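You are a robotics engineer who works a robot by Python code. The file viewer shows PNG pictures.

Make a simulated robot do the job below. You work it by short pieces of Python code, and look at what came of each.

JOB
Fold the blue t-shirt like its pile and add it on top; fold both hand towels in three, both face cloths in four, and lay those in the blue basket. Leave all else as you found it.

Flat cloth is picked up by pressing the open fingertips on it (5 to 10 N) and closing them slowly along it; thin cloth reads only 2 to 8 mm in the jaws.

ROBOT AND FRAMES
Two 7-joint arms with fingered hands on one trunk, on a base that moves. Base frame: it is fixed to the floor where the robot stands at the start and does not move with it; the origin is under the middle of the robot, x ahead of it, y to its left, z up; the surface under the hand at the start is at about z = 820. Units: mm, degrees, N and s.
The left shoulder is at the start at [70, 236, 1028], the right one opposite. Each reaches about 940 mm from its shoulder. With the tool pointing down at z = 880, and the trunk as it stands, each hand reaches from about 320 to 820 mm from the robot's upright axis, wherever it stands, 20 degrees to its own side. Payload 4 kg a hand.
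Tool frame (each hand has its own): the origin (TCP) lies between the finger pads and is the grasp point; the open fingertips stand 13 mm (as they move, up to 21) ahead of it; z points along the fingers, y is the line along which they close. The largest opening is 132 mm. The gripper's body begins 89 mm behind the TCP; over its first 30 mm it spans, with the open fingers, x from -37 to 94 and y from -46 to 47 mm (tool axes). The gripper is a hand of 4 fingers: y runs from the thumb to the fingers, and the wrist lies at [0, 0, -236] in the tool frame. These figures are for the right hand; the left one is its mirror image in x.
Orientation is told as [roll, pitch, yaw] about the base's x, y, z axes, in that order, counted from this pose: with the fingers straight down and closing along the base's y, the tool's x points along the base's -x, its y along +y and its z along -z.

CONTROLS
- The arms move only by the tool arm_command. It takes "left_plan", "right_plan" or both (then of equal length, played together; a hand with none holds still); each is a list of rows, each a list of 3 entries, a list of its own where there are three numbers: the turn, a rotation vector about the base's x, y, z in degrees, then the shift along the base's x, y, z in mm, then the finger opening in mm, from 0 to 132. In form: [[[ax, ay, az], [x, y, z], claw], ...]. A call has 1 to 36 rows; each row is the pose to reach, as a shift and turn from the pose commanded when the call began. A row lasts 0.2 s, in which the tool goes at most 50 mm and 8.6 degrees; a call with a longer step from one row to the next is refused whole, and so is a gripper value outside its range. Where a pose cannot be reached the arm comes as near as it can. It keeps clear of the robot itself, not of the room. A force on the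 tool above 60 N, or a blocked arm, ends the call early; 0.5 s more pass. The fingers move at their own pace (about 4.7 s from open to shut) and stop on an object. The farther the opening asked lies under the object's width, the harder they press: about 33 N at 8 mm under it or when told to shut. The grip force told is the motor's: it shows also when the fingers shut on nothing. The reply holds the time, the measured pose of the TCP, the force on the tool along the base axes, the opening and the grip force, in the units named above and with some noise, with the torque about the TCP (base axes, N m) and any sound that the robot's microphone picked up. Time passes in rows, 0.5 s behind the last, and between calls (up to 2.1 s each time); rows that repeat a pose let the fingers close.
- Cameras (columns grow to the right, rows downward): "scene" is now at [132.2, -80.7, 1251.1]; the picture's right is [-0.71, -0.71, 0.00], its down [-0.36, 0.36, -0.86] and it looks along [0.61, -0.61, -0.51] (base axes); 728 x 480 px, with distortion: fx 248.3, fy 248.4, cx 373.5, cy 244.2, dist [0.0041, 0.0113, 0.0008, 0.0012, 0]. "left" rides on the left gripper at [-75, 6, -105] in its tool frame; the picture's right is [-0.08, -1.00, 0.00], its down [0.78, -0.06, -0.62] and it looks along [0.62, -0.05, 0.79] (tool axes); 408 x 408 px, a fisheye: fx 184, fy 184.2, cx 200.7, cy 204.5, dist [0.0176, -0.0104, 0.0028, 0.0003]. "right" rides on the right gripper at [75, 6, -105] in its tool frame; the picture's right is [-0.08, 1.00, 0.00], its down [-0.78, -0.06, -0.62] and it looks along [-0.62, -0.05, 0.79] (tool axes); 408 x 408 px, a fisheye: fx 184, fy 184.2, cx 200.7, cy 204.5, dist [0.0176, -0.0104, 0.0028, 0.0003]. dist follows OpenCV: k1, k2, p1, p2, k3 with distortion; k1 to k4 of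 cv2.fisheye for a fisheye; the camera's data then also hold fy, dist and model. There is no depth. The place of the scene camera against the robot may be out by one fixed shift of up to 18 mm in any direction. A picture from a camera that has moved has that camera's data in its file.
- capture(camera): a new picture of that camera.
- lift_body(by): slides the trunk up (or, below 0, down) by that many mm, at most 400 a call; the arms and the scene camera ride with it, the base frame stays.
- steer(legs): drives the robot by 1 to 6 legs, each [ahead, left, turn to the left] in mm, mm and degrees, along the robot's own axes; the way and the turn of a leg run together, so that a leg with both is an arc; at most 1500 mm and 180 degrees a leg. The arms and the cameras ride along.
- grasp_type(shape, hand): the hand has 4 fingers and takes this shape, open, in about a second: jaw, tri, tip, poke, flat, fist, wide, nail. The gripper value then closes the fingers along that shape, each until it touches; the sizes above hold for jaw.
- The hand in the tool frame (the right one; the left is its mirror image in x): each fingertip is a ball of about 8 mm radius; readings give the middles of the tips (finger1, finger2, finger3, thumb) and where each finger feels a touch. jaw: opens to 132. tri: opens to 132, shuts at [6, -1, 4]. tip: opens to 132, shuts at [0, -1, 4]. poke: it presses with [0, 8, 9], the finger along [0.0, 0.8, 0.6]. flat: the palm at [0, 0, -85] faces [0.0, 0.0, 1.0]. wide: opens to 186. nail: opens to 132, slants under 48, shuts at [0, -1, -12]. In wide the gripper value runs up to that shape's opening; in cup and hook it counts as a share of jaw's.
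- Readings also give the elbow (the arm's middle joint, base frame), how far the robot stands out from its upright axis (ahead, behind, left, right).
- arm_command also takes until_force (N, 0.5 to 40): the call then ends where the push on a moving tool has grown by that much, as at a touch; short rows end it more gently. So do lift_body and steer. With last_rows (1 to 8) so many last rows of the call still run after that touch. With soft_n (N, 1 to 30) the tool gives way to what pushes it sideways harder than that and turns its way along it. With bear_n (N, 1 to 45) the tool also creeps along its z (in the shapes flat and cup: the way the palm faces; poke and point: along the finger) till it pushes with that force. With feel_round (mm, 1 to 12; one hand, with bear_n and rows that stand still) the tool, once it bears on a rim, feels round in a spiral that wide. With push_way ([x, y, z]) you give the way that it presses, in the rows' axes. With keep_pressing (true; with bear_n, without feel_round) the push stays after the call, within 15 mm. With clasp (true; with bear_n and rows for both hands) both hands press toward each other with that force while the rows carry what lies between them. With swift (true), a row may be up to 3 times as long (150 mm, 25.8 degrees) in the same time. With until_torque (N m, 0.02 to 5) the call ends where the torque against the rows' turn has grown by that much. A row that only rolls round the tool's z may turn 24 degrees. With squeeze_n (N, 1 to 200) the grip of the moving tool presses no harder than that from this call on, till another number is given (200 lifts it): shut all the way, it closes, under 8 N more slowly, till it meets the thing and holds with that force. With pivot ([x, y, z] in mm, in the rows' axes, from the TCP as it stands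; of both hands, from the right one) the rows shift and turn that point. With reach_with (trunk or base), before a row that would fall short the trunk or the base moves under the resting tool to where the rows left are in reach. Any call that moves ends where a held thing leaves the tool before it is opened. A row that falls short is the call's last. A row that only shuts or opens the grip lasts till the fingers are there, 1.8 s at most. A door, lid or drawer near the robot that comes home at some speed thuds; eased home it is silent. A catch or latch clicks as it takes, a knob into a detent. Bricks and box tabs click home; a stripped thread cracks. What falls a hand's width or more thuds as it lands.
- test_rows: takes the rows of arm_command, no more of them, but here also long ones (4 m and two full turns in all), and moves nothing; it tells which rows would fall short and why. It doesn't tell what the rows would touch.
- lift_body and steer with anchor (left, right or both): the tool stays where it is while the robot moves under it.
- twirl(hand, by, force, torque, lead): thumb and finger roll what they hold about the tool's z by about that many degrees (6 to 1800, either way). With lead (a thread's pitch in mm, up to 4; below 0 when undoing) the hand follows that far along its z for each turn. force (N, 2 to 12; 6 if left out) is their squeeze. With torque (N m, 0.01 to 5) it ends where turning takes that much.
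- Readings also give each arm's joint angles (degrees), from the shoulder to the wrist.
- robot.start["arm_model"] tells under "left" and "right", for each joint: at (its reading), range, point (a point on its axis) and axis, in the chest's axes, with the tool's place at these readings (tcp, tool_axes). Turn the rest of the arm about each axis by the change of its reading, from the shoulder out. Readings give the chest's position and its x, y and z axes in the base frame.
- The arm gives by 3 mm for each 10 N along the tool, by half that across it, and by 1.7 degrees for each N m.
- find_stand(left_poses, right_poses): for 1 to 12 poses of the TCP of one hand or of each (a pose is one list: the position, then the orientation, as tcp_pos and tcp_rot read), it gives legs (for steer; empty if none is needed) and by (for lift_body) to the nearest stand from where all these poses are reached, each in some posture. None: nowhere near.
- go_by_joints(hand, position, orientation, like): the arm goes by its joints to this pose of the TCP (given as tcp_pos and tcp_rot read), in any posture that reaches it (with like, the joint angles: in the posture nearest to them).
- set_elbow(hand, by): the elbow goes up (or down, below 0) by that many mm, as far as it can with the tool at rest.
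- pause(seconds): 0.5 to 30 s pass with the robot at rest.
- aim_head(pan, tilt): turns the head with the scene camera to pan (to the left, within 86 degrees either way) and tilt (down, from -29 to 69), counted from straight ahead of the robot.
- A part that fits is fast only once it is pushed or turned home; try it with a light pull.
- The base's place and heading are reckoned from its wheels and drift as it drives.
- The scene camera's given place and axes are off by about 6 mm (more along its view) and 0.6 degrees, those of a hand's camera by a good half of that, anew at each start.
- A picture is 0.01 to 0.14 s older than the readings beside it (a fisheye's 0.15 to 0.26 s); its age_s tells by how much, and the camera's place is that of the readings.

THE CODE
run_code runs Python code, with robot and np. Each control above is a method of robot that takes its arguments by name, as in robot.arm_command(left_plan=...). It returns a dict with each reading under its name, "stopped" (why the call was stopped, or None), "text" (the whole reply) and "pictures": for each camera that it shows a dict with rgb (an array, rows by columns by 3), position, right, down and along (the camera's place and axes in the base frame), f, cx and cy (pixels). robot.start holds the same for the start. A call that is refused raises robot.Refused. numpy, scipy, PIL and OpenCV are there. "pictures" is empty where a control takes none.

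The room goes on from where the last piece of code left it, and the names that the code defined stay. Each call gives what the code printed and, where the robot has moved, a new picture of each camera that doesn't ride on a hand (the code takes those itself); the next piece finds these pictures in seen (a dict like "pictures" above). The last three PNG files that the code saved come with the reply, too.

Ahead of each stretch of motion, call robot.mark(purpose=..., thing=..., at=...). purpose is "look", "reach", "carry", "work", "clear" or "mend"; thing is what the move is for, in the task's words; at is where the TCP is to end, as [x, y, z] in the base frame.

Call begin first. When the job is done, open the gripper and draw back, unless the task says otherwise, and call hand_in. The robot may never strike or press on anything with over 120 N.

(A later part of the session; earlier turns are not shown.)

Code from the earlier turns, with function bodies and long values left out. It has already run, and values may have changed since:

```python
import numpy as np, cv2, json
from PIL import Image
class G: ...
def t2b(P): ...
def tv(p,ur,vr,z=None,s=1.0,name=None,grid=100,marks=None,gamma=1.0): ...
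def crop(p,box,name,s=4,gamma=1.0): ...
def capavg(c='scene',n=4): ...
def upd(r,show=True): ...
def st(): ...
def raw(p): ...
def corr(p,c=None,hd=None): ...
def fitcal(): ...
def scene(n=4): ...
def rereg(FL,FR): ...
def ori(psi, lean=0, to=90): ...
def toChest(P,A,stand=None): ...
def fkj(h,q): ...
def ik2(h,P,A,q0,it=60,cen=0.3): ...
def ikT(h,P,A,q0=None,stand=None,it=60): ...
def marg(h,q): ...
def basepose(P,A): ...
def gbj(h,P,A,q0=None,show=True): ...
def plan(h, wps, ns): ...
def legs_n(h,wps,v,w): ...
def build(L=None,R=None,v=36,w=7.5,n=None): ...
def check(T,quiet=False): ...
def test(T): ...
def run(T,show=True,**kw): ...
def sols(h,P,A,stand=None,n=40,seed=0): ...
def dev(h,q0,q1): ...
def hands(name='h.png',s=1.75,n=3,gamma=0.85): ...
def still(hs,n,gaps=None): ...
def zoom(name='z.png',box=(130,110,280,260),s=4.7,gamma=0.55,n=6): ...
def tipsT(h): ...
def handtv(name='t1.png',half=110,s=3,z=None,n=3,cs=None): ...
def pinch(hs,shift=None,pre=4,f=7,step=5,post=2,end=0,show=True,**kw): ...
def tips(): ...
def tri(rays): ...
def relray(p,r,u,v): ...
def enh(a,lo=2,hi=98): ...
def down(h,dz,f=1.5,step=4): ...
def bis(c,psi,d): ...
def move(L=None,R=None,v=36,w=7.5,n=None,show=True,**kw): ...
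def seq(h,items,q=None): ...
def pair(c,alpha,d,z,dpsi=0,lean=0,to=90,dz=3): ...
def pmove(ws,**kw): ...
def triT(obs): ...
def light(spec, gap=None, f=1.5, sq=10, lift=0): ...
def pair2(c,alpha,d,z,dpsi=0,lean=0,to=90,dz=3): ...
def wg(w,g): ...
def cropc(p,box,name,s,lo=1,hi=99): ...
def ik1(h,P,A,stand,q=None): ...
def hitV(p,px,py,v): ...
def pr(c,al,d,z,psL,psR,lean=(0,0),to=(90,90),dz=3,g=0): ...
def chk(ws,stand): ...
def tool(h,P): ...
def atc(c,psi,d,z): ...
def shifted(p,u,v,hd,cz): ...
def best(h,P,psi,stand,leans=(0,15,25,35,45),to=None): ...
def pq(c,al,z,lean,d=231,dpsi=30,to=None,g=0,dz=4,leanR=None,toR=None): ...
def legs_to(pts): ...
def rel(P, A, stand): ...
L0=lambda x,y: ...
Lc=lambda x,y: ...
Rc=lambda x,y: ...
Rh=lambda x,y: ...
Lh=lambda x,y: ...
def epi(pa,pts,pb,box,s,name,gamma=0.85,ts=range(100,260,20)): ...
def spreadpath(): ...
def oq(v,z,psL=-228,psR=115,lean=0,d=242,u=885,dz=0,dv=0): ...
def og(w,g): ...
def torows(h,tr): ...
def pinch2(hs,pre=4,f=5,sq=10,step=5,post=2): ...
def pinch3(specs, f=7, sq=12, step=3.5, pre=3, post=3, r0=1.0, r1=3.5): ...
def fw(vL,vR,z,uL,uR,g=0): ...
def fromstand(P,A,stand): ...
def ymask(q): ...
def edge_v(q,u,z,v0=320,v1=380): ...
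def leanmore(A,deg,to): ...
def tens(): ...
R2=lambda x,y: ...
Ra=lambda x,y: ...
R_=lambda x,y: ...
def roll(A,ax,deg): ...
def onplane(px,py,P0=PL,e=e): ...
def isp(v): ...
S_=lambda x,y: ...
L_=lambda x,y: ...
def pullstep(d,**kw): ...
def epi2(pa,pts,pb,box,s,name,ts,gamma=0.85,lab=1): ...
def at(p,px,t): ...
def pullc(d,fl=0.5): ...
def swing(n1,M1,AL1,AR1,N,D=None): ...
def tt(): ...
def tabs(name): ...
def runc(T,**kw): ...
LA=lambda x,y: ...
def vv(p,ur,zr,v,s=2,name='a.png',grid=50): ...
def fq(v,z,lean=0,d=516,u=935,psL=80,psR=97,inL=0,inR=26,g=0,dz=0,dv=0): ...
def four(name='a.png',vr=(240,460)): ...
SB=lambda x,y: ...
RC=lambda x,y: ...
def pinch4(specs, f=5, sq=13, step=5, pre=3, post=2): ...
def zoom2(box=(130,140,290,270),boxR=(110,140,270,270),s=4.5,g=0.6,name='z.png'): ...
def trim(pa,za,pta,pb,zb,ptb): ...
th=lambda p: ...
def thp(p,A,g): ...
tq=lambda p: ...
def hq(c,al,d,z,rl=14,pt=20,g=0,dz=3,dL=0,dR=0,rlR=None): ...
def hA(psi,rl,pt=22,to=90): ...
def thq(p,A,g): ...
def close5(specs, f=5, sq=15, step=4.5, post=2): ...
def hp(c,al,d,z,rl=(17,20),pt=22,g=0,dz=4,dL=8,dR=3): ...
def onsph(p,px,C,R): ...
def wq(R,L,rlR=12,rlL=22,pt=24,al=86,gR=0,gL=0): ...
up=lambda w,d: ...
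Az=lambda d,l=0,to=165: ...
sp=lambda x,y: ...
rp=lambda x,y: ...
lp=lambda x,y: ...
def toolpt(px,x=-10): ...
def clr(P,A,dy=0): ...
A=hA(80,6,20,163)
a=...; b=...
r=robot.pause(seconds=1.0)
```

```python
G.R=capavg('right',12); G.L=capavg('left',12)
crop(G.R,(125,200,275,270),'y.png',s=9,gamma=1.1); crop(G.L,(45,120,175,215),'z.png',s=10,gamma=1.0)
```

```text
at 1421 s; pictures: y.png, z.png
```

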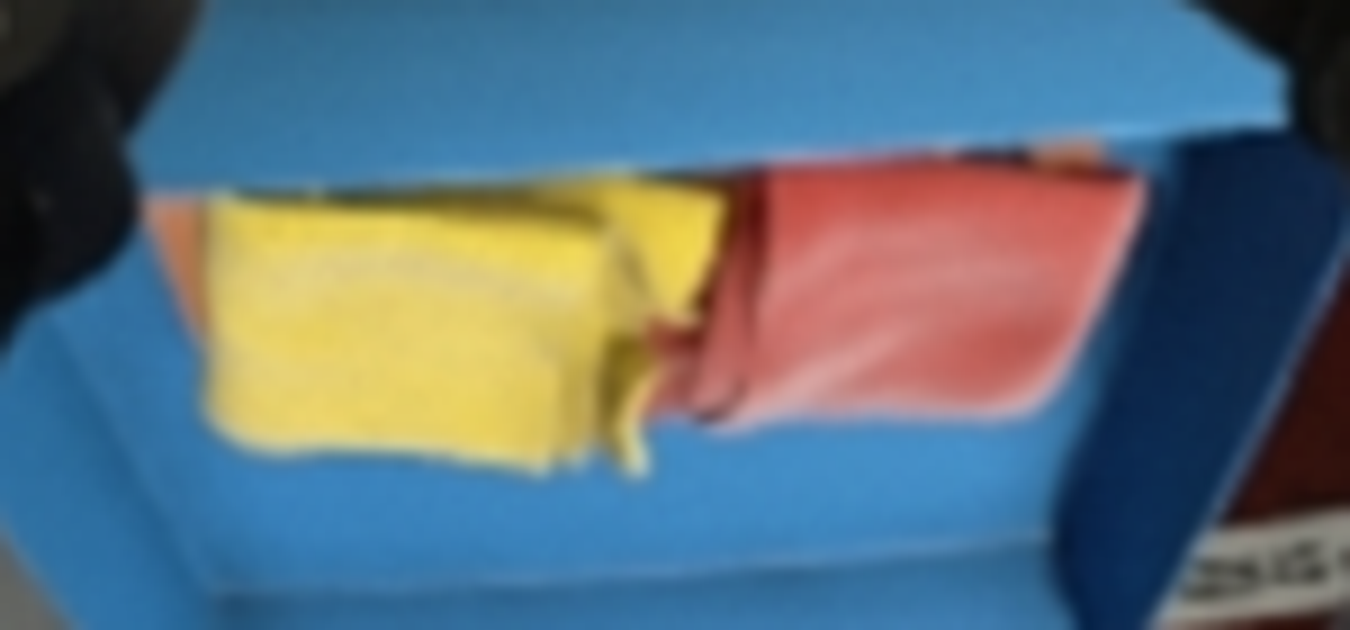

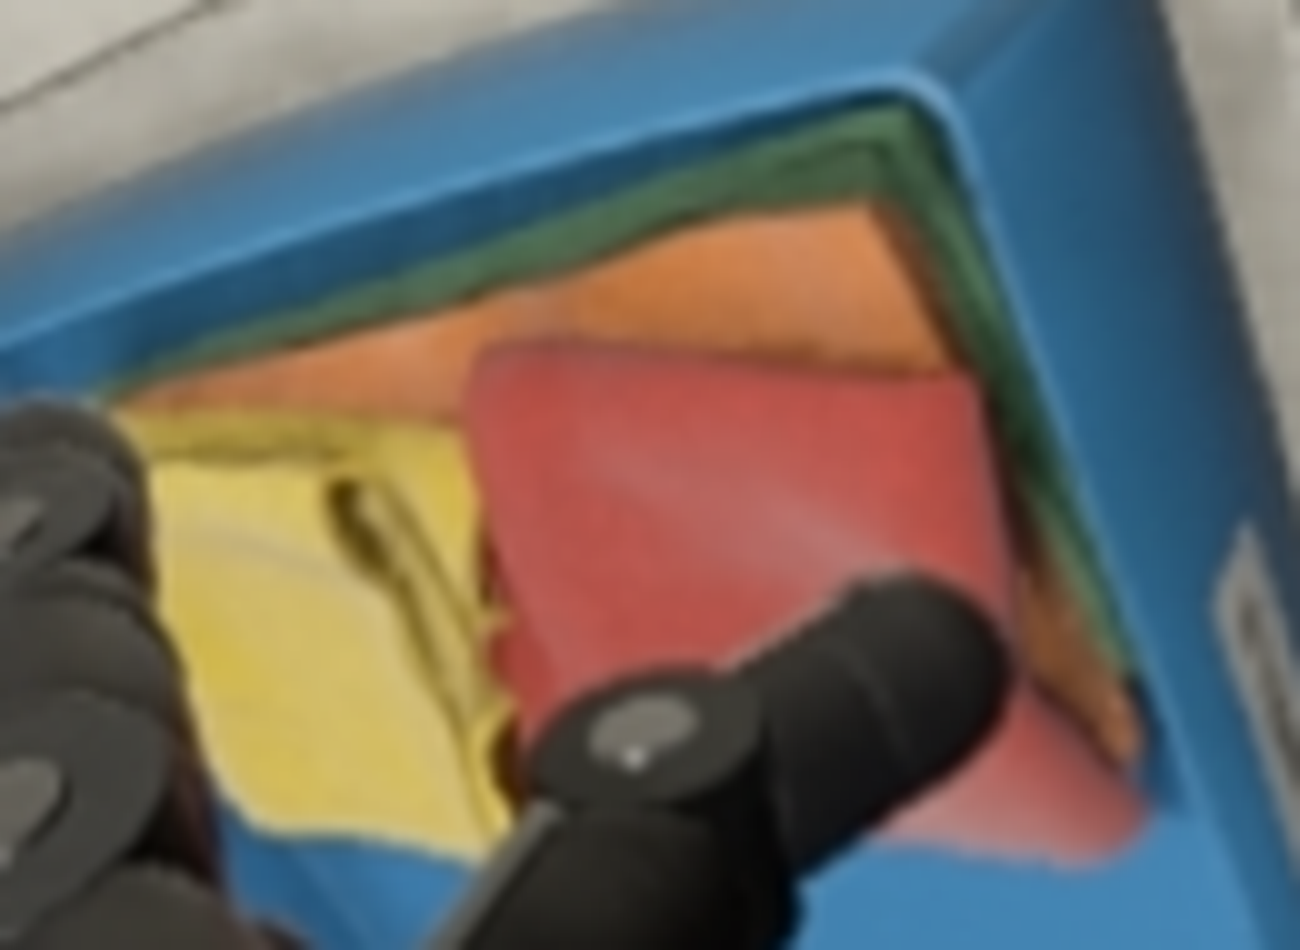

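Request:
hand_in()

```text
Handed in.
```

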